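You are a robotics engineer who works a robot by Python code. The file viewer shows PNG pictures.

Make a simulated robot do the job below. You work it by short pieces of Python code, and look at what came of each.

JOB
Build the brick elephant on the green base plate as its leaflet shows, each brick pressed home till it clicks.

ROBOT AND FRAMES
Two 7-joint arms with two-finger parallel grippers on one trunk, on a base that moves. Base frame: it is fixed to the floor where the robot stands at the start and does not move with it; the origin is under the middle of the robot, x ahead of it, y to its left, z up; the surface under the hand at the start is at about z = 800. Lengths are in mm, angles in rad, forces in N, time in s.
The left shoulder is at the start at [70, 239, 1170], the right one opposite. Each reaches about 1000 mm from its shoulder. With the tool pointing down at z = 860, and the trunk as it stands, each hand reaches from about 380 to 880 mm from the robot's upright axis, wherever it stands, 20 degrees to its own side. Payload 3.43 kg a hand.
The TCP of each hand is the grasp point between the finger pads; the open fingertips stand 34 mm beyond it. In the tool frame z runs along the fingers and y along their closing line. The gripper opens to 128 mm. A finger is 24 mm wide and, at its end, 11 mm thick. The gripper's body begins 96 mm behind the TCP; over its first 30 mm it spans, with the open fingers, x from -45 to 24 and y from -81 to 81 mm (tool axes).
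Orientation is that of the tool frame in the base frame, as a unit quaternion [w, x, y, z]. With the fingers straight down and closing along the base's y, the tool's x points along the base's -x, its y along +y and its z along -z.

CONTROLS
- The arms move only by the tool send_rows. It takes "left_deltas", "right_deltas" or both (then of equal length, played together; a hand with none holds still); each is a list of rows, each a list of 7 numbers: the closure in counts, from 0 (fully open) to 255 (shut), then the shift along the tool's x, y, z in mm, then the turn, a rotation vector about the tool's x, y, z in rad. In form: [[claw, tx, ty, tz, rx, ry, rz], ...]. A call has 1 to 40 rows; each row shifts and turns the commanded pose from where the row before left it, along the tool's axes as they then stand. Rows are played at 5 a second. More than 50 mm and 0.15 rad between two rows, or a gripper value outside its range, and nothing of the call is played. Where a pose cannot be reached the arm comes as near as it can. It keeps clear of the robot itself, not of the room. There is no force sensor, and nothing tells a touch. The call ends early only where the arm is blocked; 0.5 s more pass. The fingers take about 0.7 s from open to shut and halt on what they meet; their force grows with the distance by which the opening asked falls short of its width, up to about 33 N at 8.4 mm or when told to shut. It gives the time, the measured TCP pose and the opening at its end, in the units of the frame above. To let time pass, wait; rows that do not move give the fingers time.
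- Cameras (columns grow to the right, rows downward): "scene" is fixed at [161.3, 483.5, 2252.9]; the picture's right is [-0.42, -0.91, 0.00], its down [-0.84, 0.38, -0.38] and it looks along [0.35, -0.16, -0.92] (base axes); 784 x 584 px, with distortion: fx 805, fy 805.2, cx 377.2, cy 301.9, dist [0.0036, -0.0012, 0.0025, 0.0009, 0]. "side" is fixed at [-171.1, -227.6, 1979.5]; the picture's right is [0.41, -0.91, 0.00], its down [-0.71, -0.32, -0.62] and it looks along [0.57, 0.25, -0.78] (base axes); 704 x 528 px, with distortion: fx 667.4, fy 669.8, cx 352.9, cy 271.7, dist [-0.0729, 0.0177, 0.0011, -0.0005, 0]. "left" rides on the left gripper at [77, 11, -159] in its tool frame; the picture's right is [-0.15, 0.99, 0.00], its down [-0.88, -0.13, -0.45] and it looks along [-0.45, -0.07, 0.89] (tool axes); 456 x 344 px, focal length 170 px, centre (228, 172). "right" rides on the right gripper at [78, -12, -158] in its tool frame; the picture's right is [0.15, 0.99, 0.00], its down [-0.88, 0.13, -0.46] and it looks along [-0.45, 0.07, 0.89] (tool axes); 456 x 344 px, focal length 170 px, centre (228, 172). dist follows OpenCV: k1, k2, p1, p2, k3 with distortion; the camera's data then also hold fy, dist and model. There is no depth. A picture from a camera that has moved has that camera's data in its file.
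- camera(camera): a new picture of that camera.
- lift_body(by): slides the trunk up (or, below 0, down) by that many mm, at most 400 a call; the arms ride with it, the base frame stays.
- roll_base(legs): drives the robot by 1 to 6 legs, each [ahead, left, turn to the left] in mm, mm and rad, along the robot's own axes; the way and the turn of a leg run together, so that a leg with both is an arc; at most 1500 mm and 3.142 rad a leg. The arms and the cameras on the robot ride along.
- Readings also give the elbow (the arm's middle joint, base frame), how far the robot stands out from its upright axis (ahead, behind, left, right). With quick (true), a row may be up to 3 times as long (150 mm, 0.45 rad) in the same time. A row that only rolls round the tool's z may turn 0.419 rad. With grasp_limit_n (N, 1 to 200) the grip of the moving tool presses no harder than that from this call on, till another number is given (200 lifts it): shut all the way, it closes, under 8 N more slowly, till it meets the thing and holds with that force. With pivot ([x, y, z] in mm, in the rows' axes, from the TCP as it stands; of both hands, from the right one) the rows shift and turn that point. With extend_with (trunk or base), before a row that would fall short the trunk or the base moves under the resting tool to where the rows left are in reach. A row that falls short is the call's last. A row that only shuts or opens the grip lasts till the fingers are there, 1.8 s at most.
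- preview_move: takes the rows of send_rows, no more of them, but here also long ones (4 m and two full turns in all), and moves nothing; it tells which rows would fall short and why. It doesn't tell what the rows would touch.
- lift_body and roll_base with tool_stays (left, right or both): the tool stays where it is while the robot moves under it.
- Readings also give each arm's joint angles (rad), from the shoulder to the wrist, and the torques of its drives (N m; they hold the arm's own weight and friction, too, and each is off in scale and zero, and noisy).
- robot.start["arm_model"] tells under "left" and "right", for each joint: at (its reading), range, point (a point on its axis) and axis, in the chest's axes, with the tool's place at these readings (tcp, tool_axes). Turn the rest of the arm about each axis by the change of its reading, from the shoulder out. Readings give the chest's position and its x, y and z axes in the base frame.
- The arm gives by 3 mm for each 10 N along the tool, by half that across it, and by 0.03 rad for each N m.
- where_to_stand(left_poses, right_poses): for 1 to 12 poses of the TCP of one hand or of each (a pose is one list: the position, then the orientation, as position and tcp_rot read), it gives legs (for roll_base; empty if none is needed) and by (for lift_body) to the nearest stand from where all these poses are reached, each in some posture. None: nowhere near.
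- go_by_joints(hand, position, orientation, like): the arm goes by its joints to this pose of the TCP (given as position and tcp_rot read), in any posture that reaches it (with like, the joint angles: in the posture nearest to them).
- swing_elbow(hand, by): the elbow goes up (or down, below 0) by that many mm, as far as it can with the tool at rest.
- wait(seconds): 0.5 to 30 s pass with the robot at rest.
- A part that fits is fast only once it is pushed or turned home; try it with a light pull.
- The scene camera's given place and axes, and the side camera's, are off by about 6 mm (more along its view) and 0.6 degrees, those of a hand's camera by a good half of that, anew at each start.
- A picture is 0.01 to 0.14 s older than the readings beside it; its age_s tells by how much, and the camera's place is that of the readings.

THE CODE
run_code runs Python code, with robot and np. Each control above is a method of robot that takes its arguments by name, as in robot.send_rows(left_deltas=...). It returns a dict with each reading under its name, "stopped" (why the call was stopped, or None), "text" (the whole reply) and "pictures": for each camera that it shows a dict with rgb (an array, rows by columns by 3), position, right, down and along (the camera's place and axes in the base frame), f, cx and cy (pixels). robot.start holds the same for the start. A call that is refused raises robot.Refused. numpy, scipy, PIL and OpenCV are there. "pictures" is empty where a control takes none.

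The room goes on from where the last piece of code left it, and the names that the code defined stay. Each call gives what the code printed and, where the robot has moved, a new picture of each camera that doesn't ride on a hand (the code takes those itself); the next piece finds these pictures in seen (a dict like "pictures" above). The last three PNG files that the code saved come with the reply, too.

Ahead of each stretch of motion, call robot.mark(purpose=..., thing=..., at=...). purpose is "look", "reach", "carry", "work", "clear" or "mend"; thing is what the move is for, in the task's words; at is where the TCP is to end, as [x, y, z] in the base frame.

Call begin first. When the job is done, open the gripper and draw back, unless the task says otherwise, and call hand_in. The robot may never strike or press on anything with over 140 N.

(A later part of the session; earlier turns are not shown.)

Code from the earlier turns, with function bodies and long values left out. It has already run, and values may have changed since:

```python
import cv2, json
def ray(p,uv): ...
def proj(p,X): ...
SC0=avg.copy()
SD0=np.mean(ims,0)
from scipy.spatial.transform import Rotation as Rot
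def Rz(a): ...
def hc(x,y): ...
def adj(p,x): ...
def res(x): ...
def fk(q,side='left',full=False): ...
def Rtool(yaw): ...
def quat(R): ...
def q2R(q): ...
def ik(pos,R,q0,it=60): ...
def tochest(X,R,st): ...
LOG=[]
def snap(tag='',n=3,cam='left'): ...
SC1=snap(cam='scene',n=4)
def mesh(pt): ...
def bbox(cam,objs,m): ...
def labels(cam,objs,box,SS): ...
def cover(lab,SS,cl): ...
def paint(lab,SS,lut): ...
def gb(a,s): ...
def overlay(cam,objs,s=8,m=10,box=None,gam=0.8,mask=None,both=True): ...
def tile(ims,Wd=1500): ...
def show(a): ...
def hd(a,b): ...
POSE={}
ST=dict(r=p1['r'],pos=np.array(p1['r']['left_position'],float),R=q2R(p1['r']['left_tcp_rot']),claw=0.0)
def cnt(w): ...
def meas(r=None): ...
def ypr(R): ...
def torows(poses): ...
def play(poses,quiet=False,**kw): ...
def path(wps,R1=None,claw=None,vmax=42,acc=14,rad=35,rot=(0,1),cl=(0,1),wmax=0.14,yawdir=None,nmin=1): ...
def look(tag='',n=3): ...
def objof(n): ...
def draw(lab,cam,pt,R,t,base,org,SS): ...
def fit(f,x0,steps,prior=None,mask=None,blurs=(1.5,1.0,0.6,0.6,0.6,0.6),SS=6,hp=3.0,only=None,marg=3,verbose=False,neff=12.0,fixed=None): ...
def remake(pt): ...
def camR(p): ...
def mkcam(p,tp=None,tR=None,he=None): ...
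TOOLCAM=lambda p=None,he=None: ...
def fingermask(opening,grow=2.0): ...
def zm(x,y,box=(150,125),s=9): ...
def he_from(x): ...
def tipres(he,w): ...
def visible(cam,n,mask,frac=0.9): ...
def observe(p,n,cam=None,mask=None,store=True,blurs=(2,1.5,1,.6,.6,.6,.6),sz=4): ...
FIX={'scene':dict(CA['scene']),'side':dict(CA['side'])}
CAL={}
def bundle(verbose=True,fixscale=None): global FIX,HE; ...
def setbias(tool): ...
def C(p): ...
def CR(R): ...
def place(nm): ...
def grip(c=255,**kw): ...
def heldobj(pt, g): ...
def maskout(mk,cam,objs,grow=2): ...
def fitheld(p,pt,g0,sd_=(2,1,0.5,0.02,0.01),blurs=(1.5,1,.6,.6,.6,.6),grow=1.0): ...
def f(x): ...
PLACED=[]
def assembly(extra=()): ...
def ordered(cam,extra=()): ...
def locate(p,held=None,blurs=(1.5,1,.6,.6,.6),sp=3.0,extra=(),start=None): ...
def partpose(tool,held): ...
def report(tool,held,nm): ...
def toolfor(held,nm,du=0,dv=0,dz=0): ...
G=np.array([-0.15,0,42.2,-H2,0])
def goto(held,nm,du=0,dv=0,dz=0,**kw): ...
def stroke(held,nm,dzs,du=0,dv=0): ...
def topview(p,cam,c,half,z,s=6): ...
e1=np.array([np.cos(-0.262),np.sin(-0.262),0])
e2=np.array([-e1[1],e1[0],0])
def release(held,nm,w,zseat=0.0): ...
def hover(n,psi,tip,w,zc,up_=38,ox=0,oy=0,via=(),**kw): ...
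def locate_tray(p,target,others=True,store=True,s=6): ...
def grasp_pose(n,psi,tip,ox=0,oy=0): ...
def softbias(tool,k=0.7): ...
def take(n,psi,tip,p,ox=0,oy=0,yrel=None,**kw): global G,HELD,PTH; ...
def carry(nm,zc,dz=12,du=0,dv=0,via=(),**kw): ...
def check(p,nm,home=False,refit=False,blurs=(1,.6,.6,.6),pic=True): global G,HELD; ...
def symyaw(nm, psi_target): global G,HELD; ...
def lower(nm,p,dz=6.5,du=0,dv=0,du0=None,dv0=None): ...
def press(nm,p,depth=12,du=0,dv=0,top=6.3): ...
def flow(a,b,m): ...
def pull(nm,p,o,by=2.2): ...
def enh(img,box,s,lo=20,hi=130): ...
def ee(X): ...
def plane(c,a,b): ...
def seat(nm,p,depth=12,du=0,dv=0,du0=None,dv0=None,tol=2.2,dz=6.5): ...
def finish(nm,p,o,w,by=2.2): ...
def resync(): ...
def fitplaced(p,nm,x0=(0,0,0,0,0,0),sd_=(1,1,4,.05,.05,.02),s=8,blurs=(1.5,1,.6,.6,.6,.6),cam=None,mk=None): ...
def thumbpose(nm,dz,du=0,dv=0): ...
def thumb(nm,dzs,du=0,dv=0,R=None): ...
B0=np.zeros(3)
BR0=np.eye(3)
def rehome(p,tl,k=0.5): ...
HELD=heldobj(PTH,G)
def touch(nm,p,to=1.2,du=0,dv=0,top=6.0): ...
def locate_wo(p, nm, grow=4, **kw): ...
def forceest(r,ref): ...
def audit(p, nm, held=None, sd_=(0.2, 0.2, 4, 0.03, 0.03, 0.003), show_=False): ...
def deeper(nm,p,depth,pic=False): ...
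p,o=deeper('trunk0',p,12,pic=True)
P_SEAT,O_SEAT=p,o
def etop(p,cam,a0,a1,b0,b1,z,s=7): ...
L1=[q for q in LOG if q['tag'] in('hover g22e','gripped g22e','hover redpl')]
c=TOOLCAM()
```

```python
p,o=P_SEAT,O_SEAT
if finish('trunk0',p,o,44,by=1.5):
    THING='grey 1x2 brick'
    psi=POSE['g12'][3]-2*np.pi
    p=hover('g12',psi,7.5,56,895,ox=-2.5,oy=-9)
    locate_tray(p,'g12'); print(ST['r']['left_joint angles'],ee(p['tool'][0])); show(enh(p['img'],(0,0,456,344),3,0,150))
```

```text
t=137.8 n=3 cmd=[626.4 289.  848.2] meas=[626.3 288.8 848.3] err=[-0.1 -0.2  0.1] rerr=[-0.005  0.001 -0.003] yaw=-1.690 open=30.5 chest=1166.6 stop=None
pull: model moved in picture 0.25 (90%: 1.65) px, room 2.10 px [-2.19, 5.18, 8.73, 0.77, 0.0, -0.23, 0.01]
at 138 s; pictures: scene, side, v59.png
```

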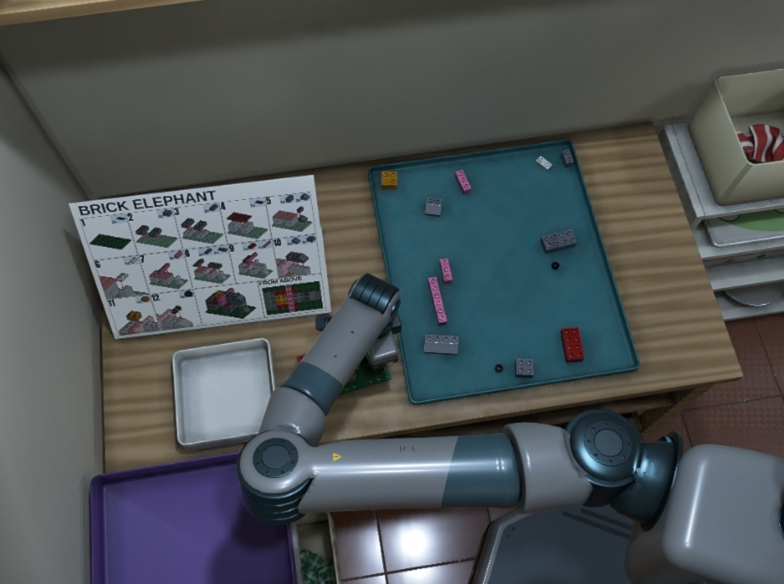

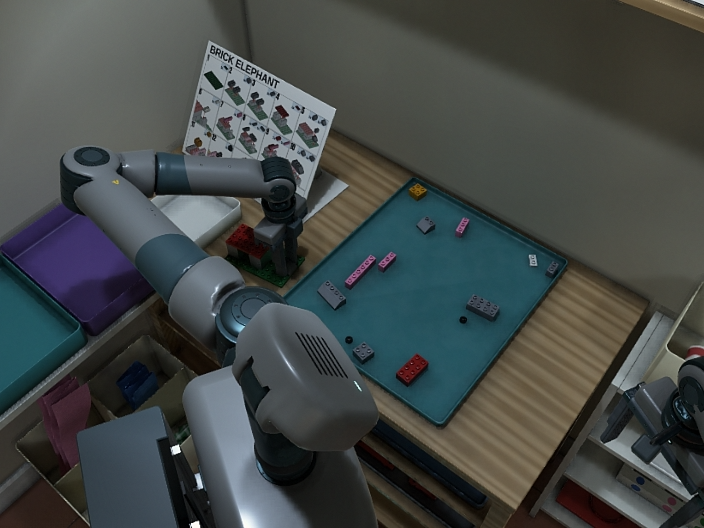

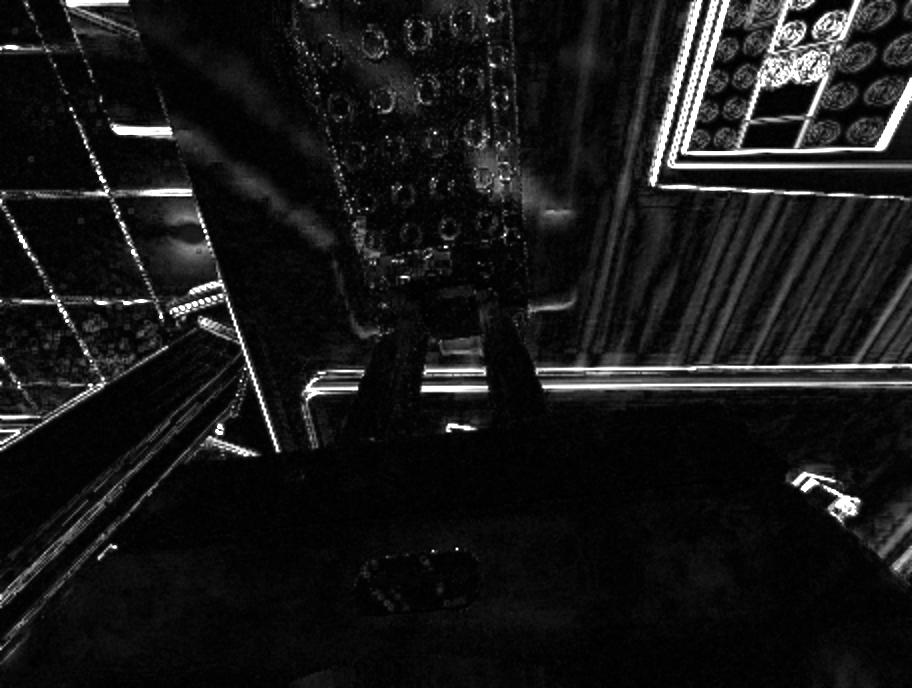

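```python
def relcheck(p,q,nm):
    # pose of the model at the held part's place, in the hand, before and after the pull (tilt free)
    out=[]
    for im in(p,q):
        tp,tR=p['tool']; c=place(nm)[0]; mk=p['mk']; objs,_=ordered(mkcam(p))
        def f(x):
            Rx=Rot.from_rotvec(x[3:]).as_matrix(); return mkcam(im,c+Rx@(tp-c)+x[:3],Rx@tR),objs
        x,cv,inf=fit(f,np.zeros(6),[.4,.4,.5,.006,.006,.005],prior=(np.zeros(6),[2,2,3,.02,.02,.02]),mask=mk,blurs=(1.5,1,.6,.6,.6),SS=5); out.append(x)
    d=out[1]-out[0]; print('part against model after the pull: shift',np.round(d[:3],2),'turn',np.round(d[3:],4)); return d
q=LOG[-1]; d=relcheck(P_SEAT,q,'trunk0')
show(cv2.rotate(enh(P_SEAT['img'],(320,0,456,110),8,0,140),cv2.ROTATE_90_COUNTERCLOCKWISE))
```

```text
part against model after the pull: shift [ 0.04 -0.    0.05] turn [ 0.0012  0.0004 -0.0011]
at 138 s; pictures: v60.png
```

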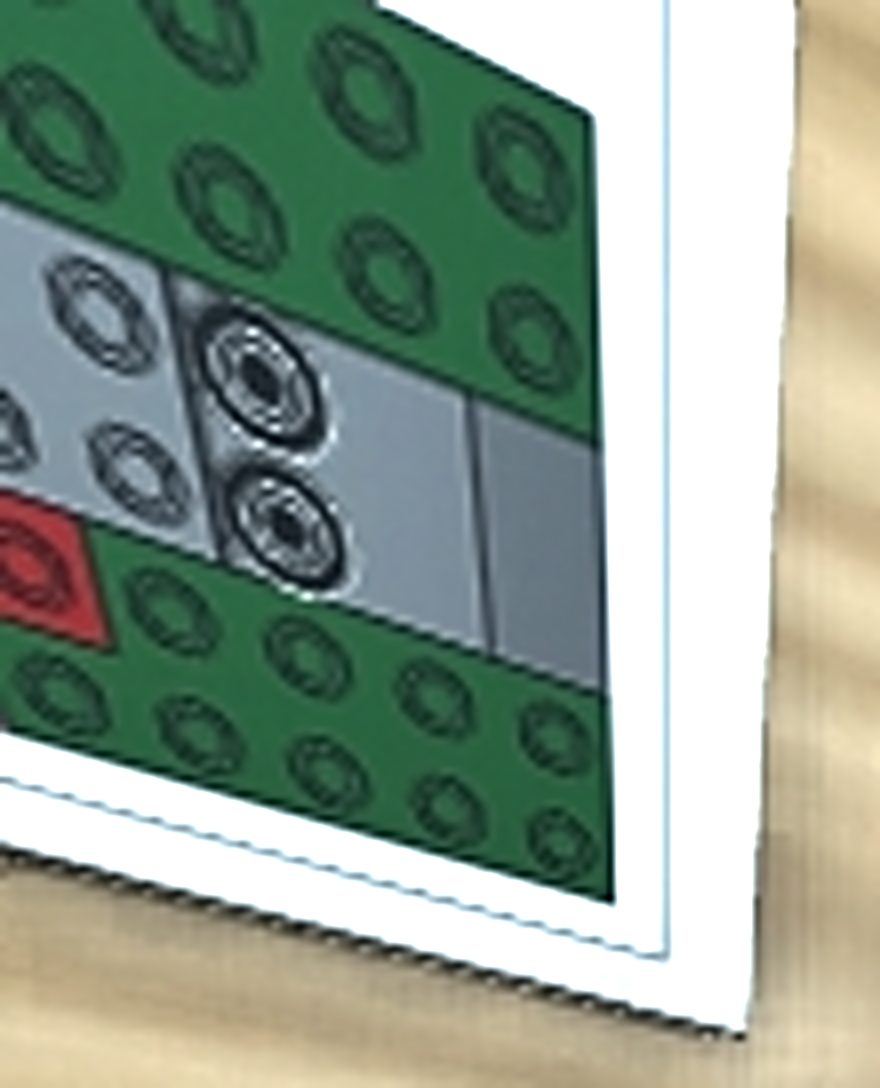

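```python
def pull(nm,p,o,by=1.5):
    z=o[0][2]; base=ST['pos'].copy(); z0=C(toolfor(HELD,nm,0,0,z)[0])[2]
    r=play([(np.r_[base[:2],zz],ST['R'],ST['claw']) for zz in((base[2]+z0)/2,z0-1,z0+by)]); q=look('pull '+nm)
    rise=meas(q['r'])[0][2]-meas(p['r'])[0][2]
    cam=mkcam(p); lab=labels(cam,ordered(cam)[0],(0,0,456,344),1)>0
    outside=(cv2.dilate(lab.astype(np.uint8),np.ones((21,21),np.uint8))==0)&(cv2.erode(p['mk'],np.ones((15,15),np.uint8))>0)
    d=relcheck(p,q,nm); print('hand rose',round(rise,1),'room moved px',round(float(np.median(flow(p,q,outside))),2))
    return abs(d[2])<0.35 and np.abs(d[3:5]).max()<0.012
PLACED.append('trunk0'); release(HELD,'trunk0',44,O_SEAT[0][2]); ST['b']=B0.copy(); ST['bR']=BR0
THING='grey 1x2 brick'
psi=POSE['g12'][3]-2*np.pi
p=hover('g12',psi,7.5,56,895,ox=-2.5,oy=-9)
locate_tray(p,'g12'); print(ST['r']['left_joint angles'],ee(p['tool'][0])); show(enh(p['img'],(100,60,400,260),4,0,150))
```

```text
t=138.6 n=3 cmd=[626.4 289.  846.1] meas=[626.7 289.5 847.1] err=[0.3 0.5 1. ] rerr=[-0.002  0.001 -0.003] yaw=-1.690 open=44.6 chest=1166.7 stop=None
t=142.7 n=18 cmd=[ 857.1 -255.   883.2] meas=[ 858.1 -253.9  886.5] err=[1.  1.1 3.3] rerr=[-0.004 -0.001  0.002] yaw=-1.773 open=56.7 chest=1167.0 stop=None
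g24c 0.89, g12 0.74, white 0.86, blkB 0.84, 
target resid [ 0.03  -0.037 -0.132  0.005]
tool-reading [-0.58 -0.06 -0.61] tool-cmd [0.41 0.99 2.69] g12 [ 865.625 -259.288  803.623    4.51 ] HE [  75.8    13.96 -157.24]
[1.508, 0.642, -1.564, 0.984, 1.545, -1.51, -0.66] [[894.  -23.2 885.9]]
at 143 s; pictures: scene, side, v61.png, v62.png
```

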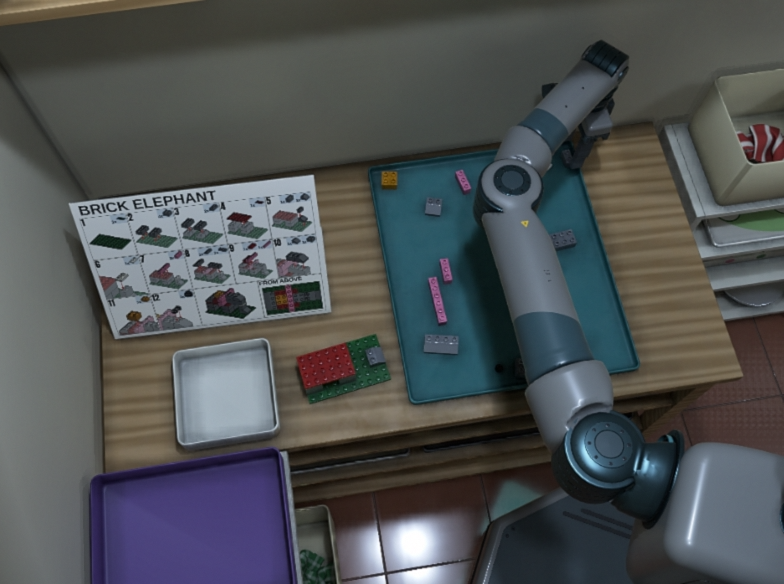

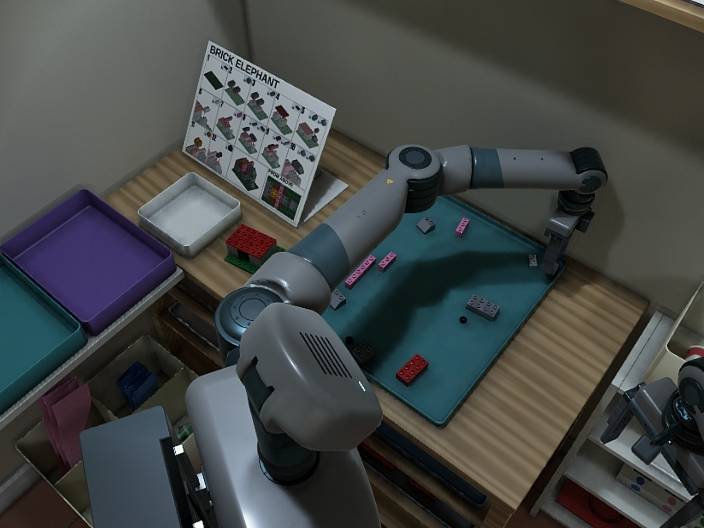

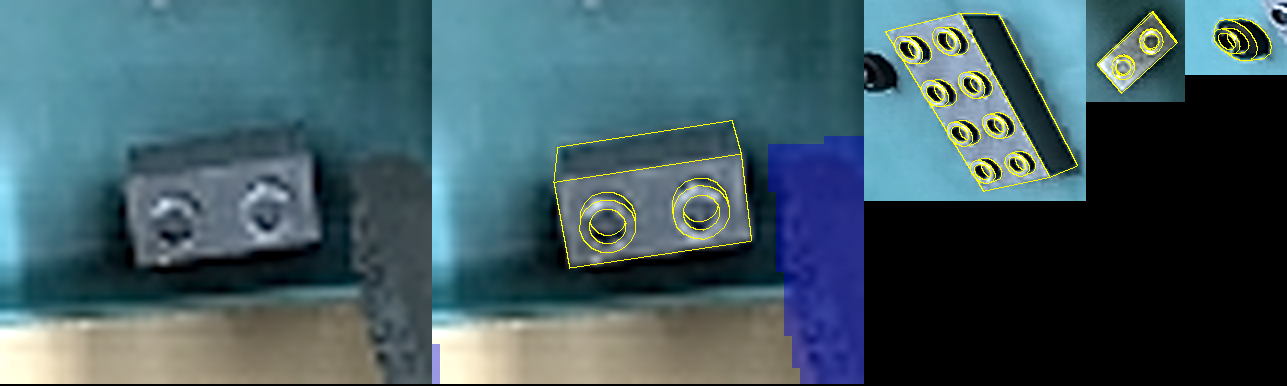

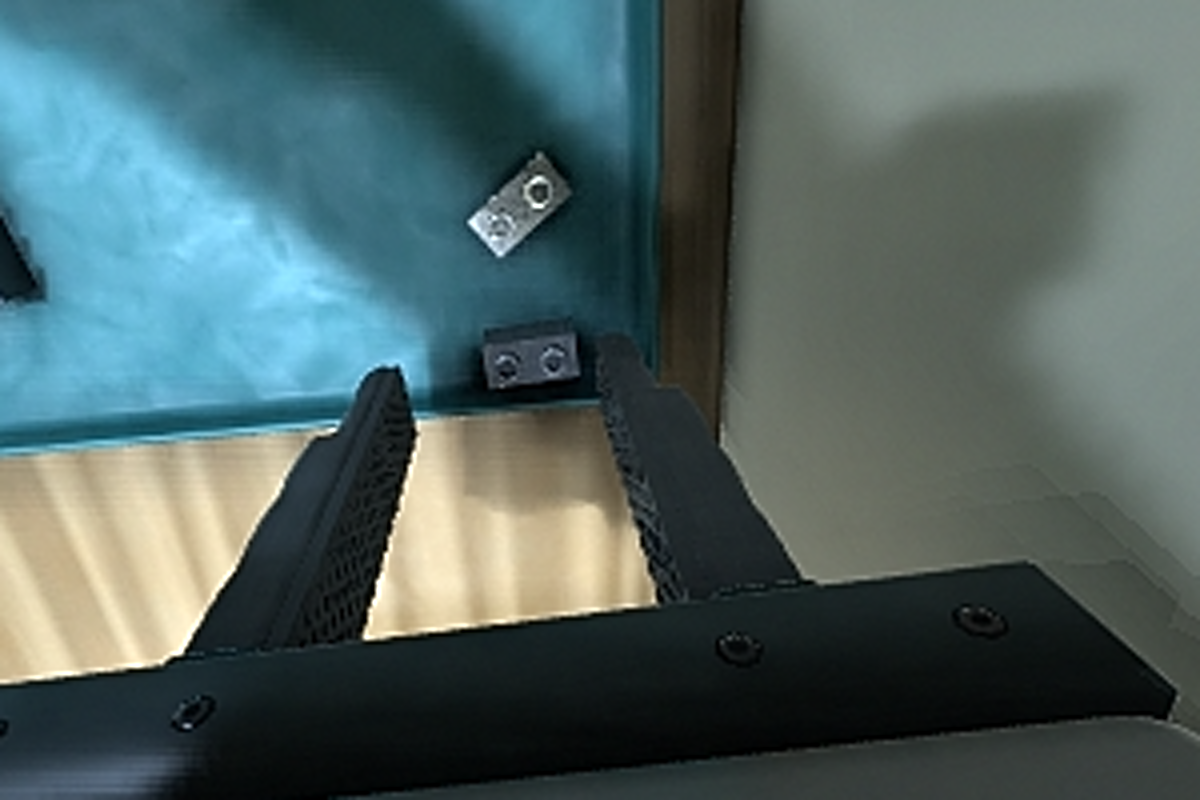

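```python
psi=POSE['g12'][3]-2*np.pi
q=take('g12',psi,7.5,p,ox=-2.5,oy=-9)
print(G)
if 29<q['r']['left_opening']<32.5:
    symyaw('trunk1',-1.68); ST['b']=B0.copy()
    p=carry('trunk1',905,dz=12,via=[(800,-190,903)],lift=40)
    o=check(p,'trunk1',home=True,refit=True)
```

```text
t=144.3 n=5 cmd=[ 857.  -255.7  843.2] meas=[ 855.3 -255.8  845. ] err=[-1.7 -0.1  1.8] rerr=[-0.007 -0.003  0.001] yaw=-1.773 open=56.7 chest=1167.0 stop=None
t=145.2 n=1 cmd=[ 857.  -255.7  843.2] meas=[ 855.2 -255.7  844.9] err=[-1.8  0.   1.7] rerr=[-0.005 -0.001  0.001] yaw=-1.773 open=30.8 chest=1167.0 stop=None
2 parts; tool-reading [ 0.24  0.65 -0.12] tool-target [-1.87 -0.02 -0.35] [-0.0043 -0.0011]
held [ 2.208  0.    41.111  6.283  0.   ] -> [ 1.714 -0.034 41.112  6.287  0.   ] [0.19 0.2  0.05 0.01 0.  ] 0.52
[ 1.7137089  -0.03419425 41.11225075  6.28720889  0.00001012]
t=149.5 n=19 cmd=[627.3 296.6 877.3] meas=[626.9 296.9 878.3] err=[-0.4  0.3  1. ] rerr=[ 0.003  0.003 -0.004] yaw=-1.690 open=30.8 chest=1170.8 stop=None
held now [ 1.404 -0.077 41.114  0.005  0.   ] [0.14 0.26 0.05 0.01 0.  ] 0.67
locate: tool-reading [-0.81 -1.12 -0.47] [ 0.0002 -0.001  -0.0019] sd [0.12 0.06 0.17] r2 0.63 last [ 0.   -0.   -0.02]
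plate moved [0.9  0.96] 0.0019
trunk1 off (u,v,z) [ 0.47 -1.24 12.54] tilt u,v, yaw [-0.002   0.0034 -0.0051]
tool-cmd [-0.19  0.17  0.54]
at 150 s; pictures: scene, side, v63.png, v64.png
```

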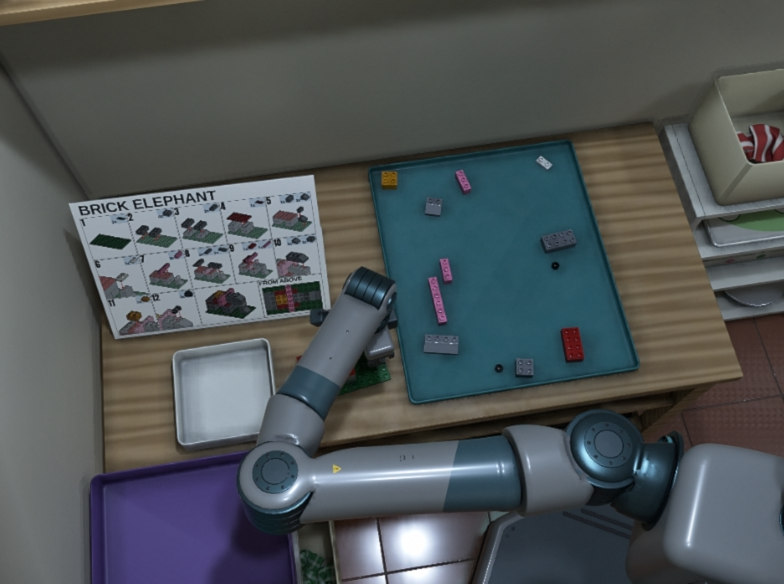

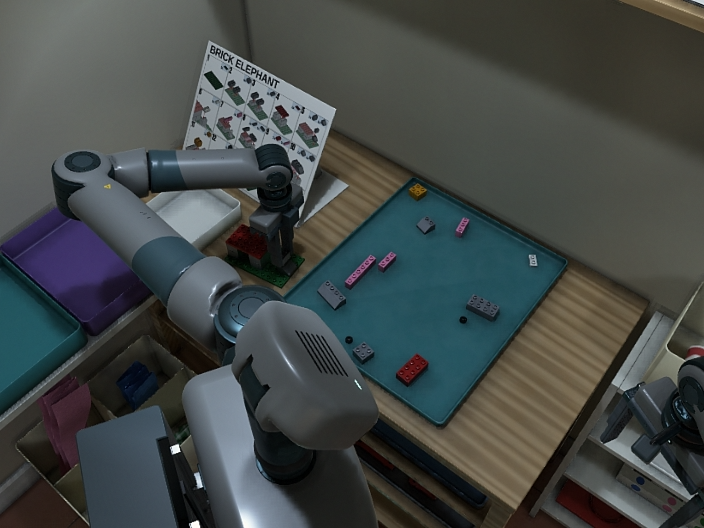

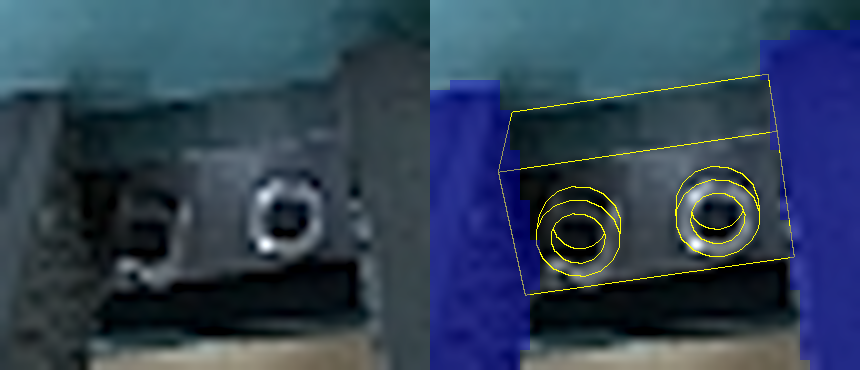

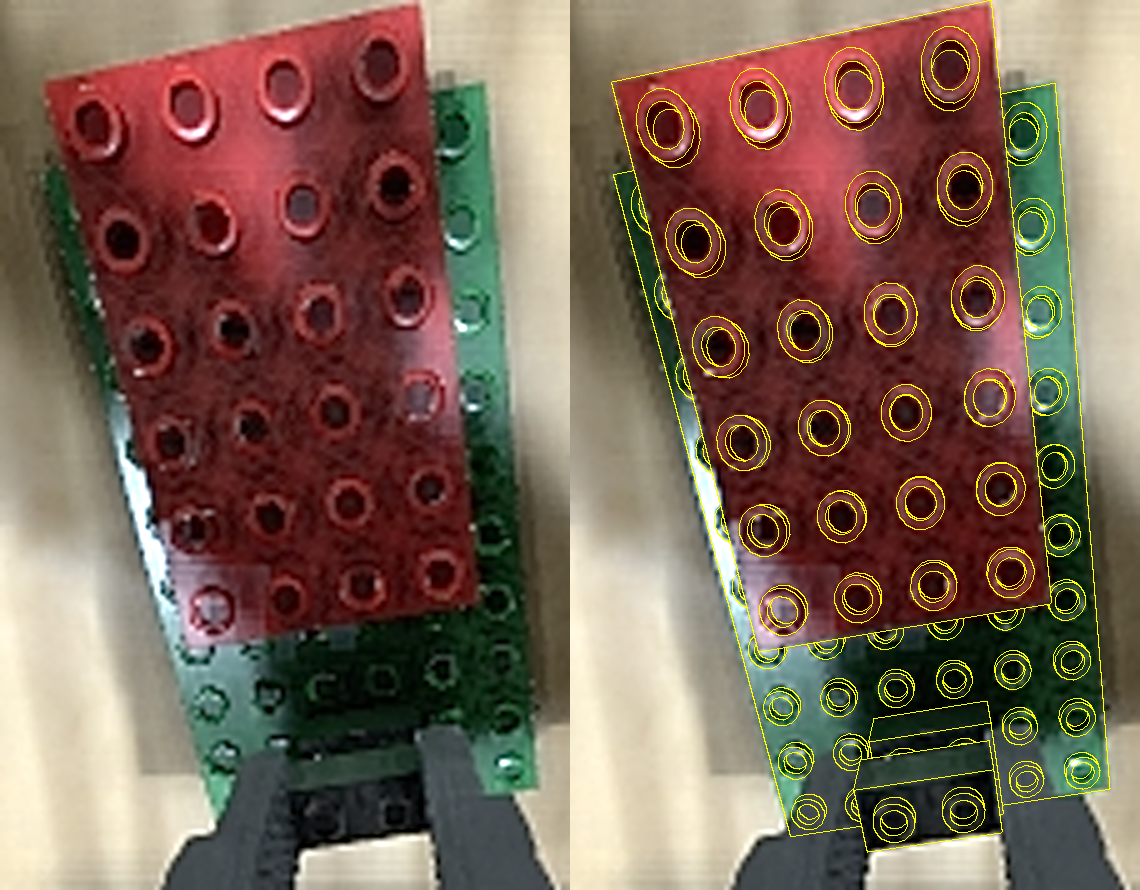

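```python
def seat(nm,p,depth=12,du=0,dv=0,du0=None,dv0=None,dz=6.5,to=0,tol=0.55,aim=(0,0)):
    p=lower(nm,p,dz,du,dv,du0,dv0); o=check(p,nm,pic=False)
    if np.abs(o[0][:2]).max()>2.5: print('too far off'); return p,o,False
    p=touch(nm,p,to=to,du=aim[0],dv=aim[1]); o=check(p,nm,refit=True,pic=False)
    if np.abs(o[0][:2]-aim).max()>tol and o[0][2]>2.2: print('off on the studs'); return p,o,False
    p,o=deeper(nm,p,depth,pic=True); return p,o,True
p,o,ok=seat('trunk1',p,depth=9)
```

```text
t=150.5 n=3 cmd=[628.5 297.1 871.3] meas=[627.7 298.  872.4] err=[-0.8  0.9  1.1] rerr=[-0.002 -0.002  0.001] yaw=-1.681 open=30.8 chest=1170.8 stop=None
locate: tool-reading [ 0.58 -0.49 -0.01] [ 0.0005 -0.0006 -0.    ] sd [0.11 0.06 0.16] r2 0.64 last [ 0.05 -0.01  0.  ]
trunk1 off (u,v,z) [-0.22  0.1   7.11] tilt u,v, yaw [ 0.0035 -0.0017  0.0033]
tool-cmd [-0.2   0.45  1.09]
t=151.8 n=5 cmd=[628.5 296.8 864.2] meas=[628.9 299.  867.8] err=[0.4 2.2 3.6] rerr=[-0.002 -0.005  0.004] yaw=-1.681 open=30.8 chest=1170.1 stop=None
[-3.01, 2.43, 7.25, -0.98, -0.22, 0.14, -0.03]
held now [ 1.402 -0.179 41.114  0.006  0.001] [0.11 0.23 0.05 0.01 0.  ] 0.73
locate: tool-reading [-0.96 -1.02 -0.47] [-0.     -0.0003 -0.0029] sd [0.1  0.05 0.15] r2 0.65 last [-0.02  0.01  0.01]
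trunk1 off (u,v,z) [-0.71 -0.35  2.04] tilt u,v, yaw [ 0.0046 -0.0005  0.0013]
tool-cmd [-0.55  1.22  3.13]
t=153.0 n=3 cmd=[628.5 296.8 855.2] meas=[627.9 298.  865.5] err=[-0.6  1.2 10.3] rerr=[-0.003 -0.003  0.004] yaw=-1.681 open=30.8 chest=1171.8 stop=None
[-3.95, 0.84, 3.04, -1.59, -0.47, 0.49, 0.01] 30.8
held now [ 1.715 -0.278 41.113  0.006  0.001] [0.11 0.2  0.05 0.01 0.  ] 0.73
locate: tool-reading [ 0.06 -0.    0.42] [ 0.0001 -0.0009 -0.0047] sd [0.1  0.05 0.16] r2 0.65 last [ 0.  0. -0.]
trunk1 off (u,v,z) [-0.36 -0.46  0.63] tilt u,v, yaw [ 0.0039 -0.0017 -0.0002]
tool-cmd [-0.53  1.23 10.72]
at 153 s; pictures: scene, side, v65.png
```

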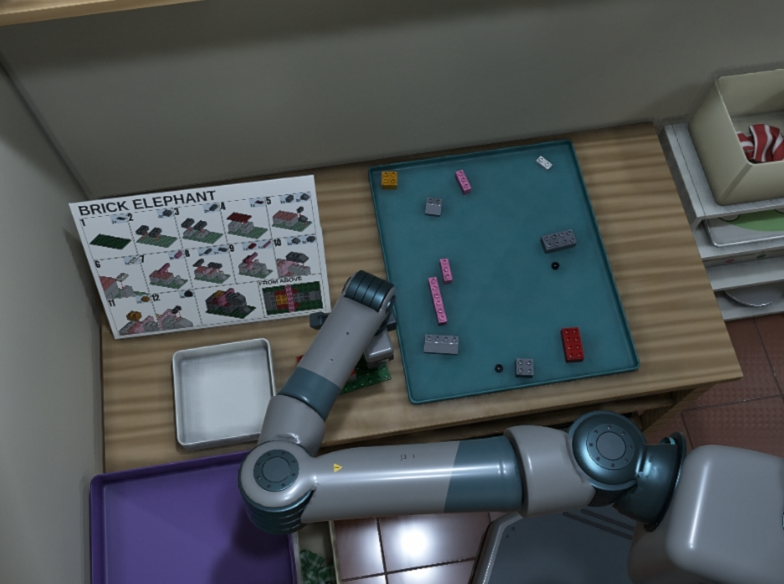

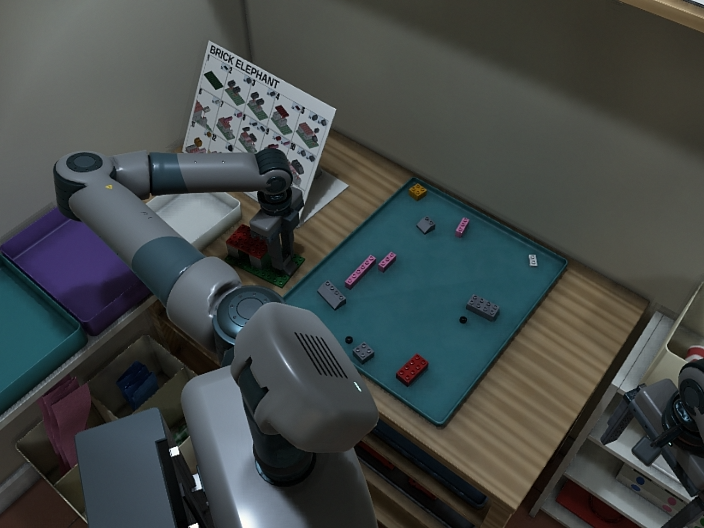

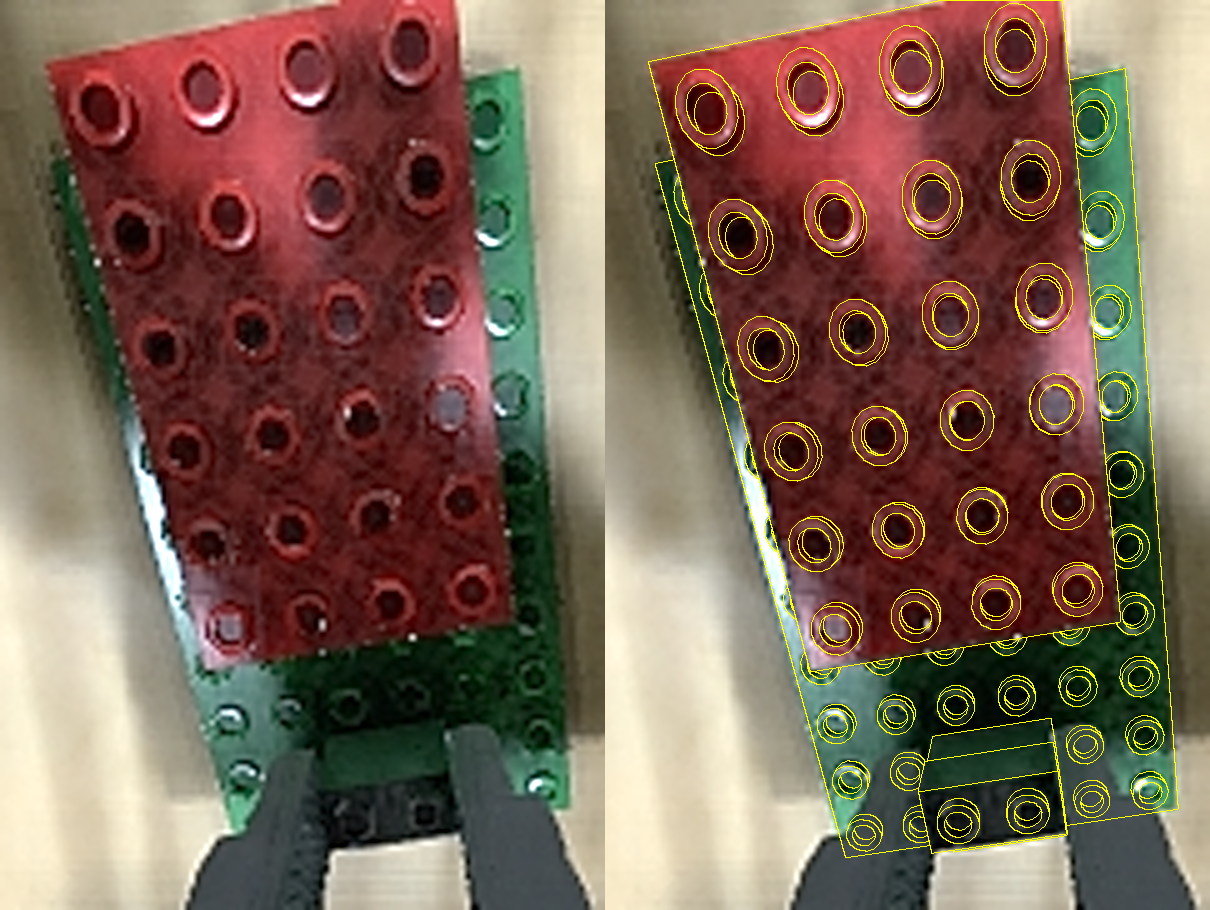

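```python
P_SEAT,O_SEAT=p,o
sn=snap(cam='scene'); sd2=snap(cam='side')
def boxover(im,cam,tool,boxes,box,s):
    a=enh(im,box,s,0,170).copy(); b=a.copy()
    for (x0,x1,y0,y1,z0,z1),col in boxes:
        V=np.array([(x,y,z) for x in(x0,x1) for y in(y0,y1) for z in(z0,z1)],float); uv=(proj(cam,V@tool[1].T+tool[0])-box[:2]+0.5)*s
        for i in range(8):
            for j in(1,2,4):
                if not i&j: cv2.line(b,tuple(uv[i].astype(int).tolist()),tuple(uv[i|j].astype(int).tolist()),col,1)
    return np.hstack([a,b])
BX=[((-24,24,-63,63,-160,-96),(255,255,0)),((-45,-24,-20,20,-160,-110),(255,0,0))]
show(boxover(sd2['img'],FIX['side'],p['tool'],BX,(235,150,325,280),8))
rt=(np.array(robot.start['right_position']),q2R(robot.start['right_tcp_rot']))
show(boxover(SC0,FIX['scene'],rt,BX,(620,160,740,280),6))
```

```text
at 153 s; pictures: v66.png, v67.png
```

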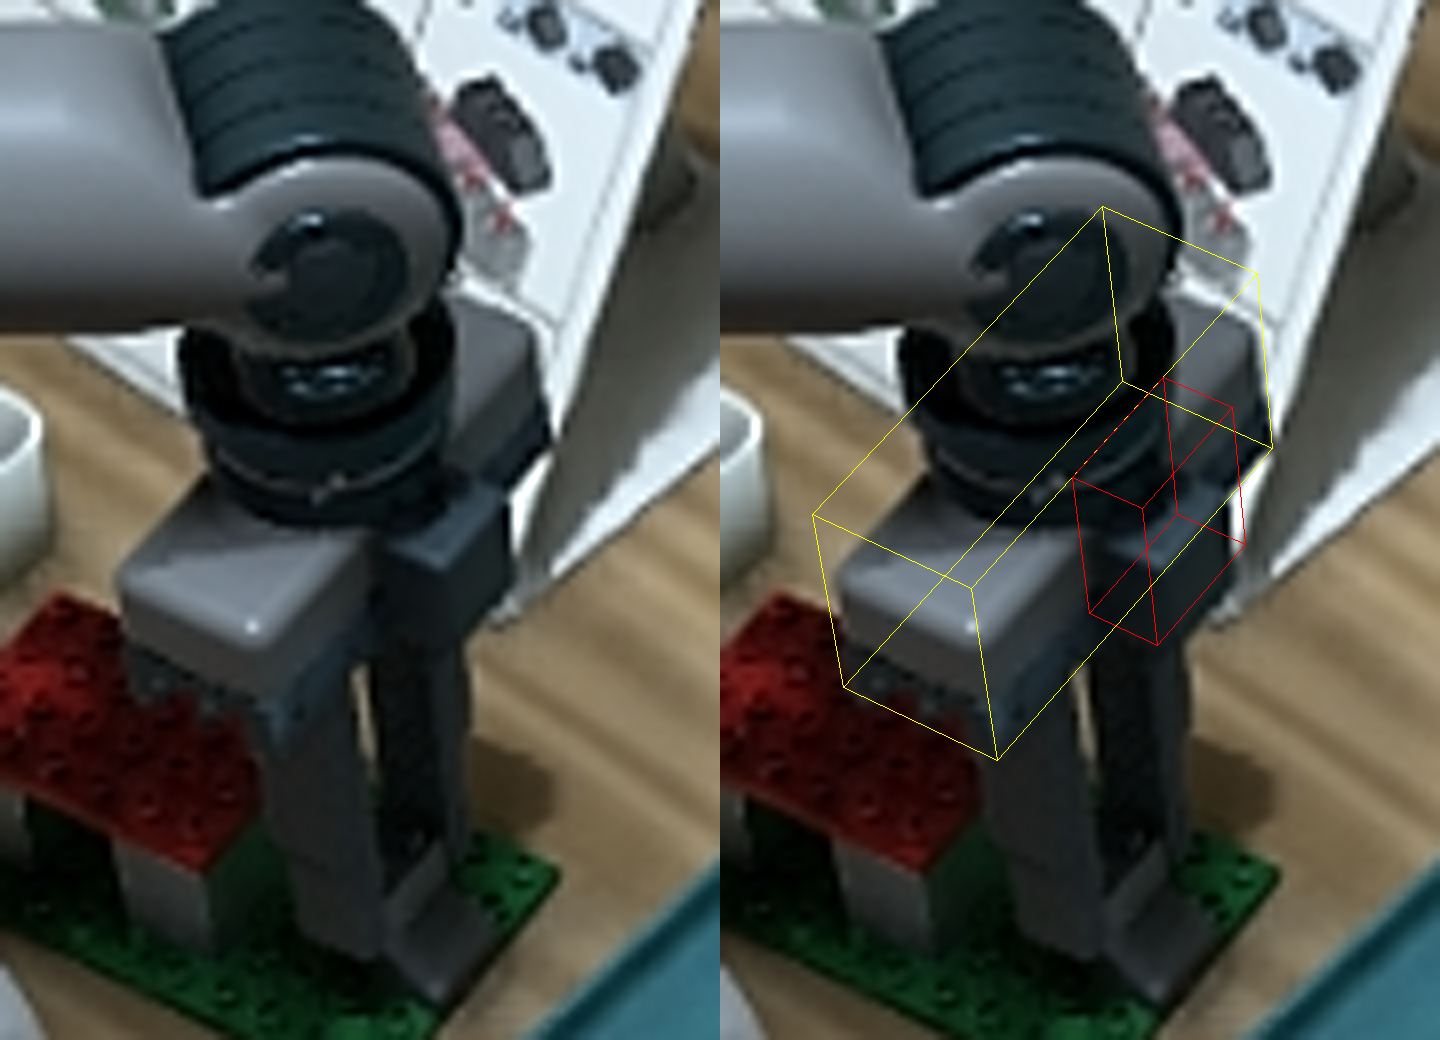

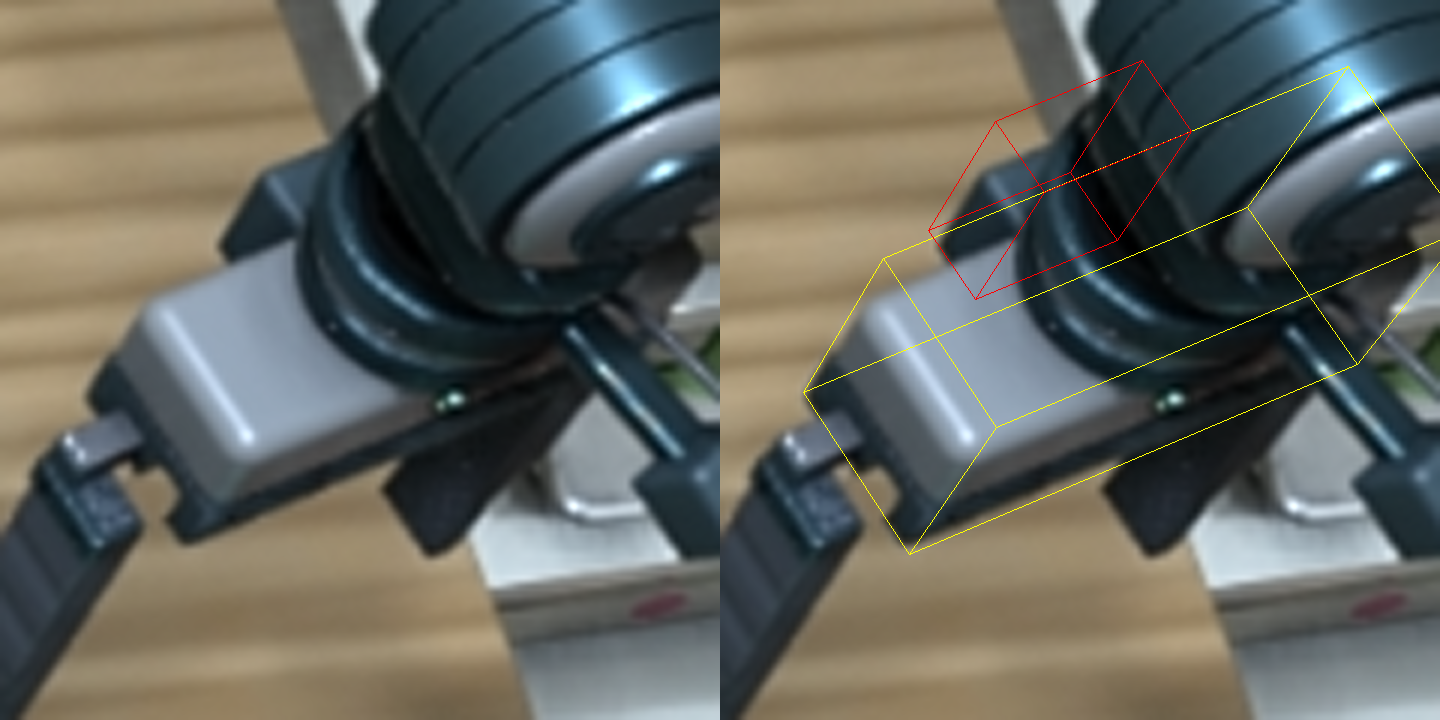

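```python
p,o=P_SEAT,O_SEAT
if finish('trunk1',p,o,44,by=1.0):
    THING='white 1x2 plate'
    psi=POSE['white'][3]
    p=hover('white',psi,2.3,52,900,oy=-7,up_=34)
    locate_tray(p,'white'); print(ST['r']['left_joint angles'],ee(p['tool'][0]))
```

```text
t=154.1 n=3 cmd=[628.5 296.8 865.8] meas=[630.5 297.6 866.9] err=[2.  0.8 1.1] rerr=[-0.003 -0.003  0.004] yaw=-1.681 open=30.8 chest=1171.3 stop=None
part against model after the pull: shift [-0.08 -0.01  0.22] turn [ 0.0101 -0.0015 -0.0005]
hand rose 1.4 room moved px 2.77
t=155.2 n=3 cmd=[628.5 296.8 864.2] meas=[627.8 299.6 865.7] err=[-0.7  2.8  1.5] rerr=[-0.001 -0.002 -0.   ] yaw=-1.685 open=44.4 chest=1171.4 stop=None
t=159.2 n=18 cmd=[ 872.  -215.2  874. ] meas=[ 872.6 -214.1  874. ] err=[0.6 1.1 0. ] rerr=[-0.001  0.003 -0.001] yaw=-1.201 open=52.2 chest=1169.6 stop=None
g24c 0.91, white 0.9, blkB 0.85, 
target resid [0.045 0.369 0.673 0.013]
tool-reading [-0.79  0.34  0.36] tool-cmd [-0.19  1.44  0.4 ] white [ 878.634 -212.679  803.611   -1.198] HE [  75.86   13.95 -157.31]
[1.482, 0.716, -1.552, 1.021, 1.534, -1.499, -0.127] [[897.4  19.3 874.4]]
at 159 s; pictures: scene, side, v68.png
```

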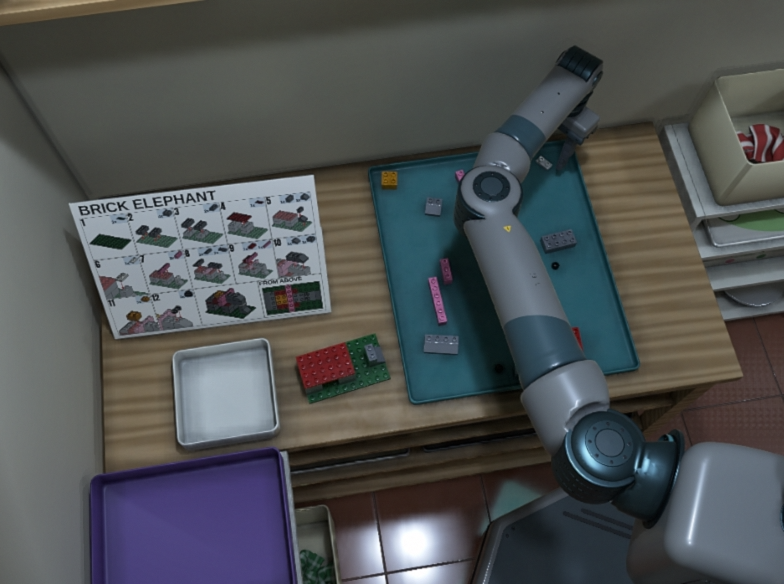

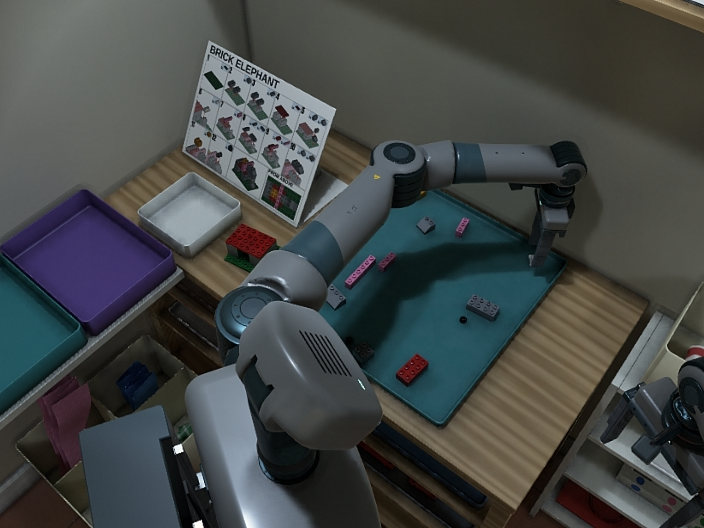

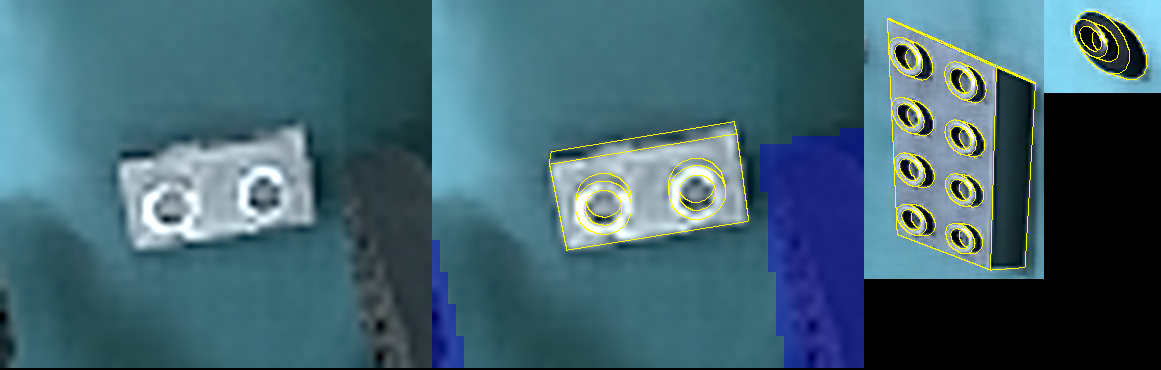

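```python
psi=POSE['white'][3]+0.005
q=take('white',psi,1.9,p,oy=-7)
if 29<q['r']['left_opening']<32.5:
    symyaw('white',-1.68); ST['b']=B0.copy()
    p=carry('white',915,dz=12,via=[(810,-140,905)],lift=45)
    o=check(p,'white',home=True,refit=True)
```

```text
t=160.7 n=5 cmd=[ 872.3 -216.3  839.2] meas=[ 872.1 -214.7  839.6] err=[-0.2  1.6  0.4] rerr=[0.002 0.007 0.001] yaw=-1.191 open=52.2 chest=1169.1 stop=None
t=161.7 n=1 cmd=[ 872.3 -216.3  839.2] meas=[ 871.7 -214.7  840. ] err=[-0.6  1.6  0.8] rerr=[0.001 0.002 0.001] yaw=-1.191 open=31.2 chest=1169.1 stop=None
1 parts; tool-reading [-0.03  0.15  0.02] tool-target [-0.45  0.71  0.51] [0.0011 0.0017]
held [ 0.839  0.    36.409 -0.     0.   ] -> [ 0.502 -0.159 36.41  -0.001 -0.   ] [0.15 0.23 0.05 0.01 0.  ] 0.75
t=165.9 n=18 cmd=[628.3 296.3 891.7] meas=[626.9 299.3 892.9] err=[-1.4  3.   1.2] rerr=[ 0.001 -0.001 -0.003] yaw=-1.681 open=31.2 chest=1172.4 stop=None
held now [ 0.834 -0.194 36.409 -0.001  0.   ] [0.22 0.27 0.05 0.01 0.  ] 0.44
locate: tool-reading [-0.06 -1.3   0.22] [ 0.0002 -0.0009 -0.002 ] sd [0.14 0.09 0.21] r2 0.6 last [ 0.01 -0.01 -0.  ]
plate moved [ 0.64 -0.19] 0.002
white off (u,v,z) [-1.27 -1.56 13.41] tilt u,v, yaw [ 0.0022  0.0019 -0.0045]
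tool-cmd [-0.69  1.5   1.41]
at 166 s; pictures: scene, side, v69.png, v70.png
```

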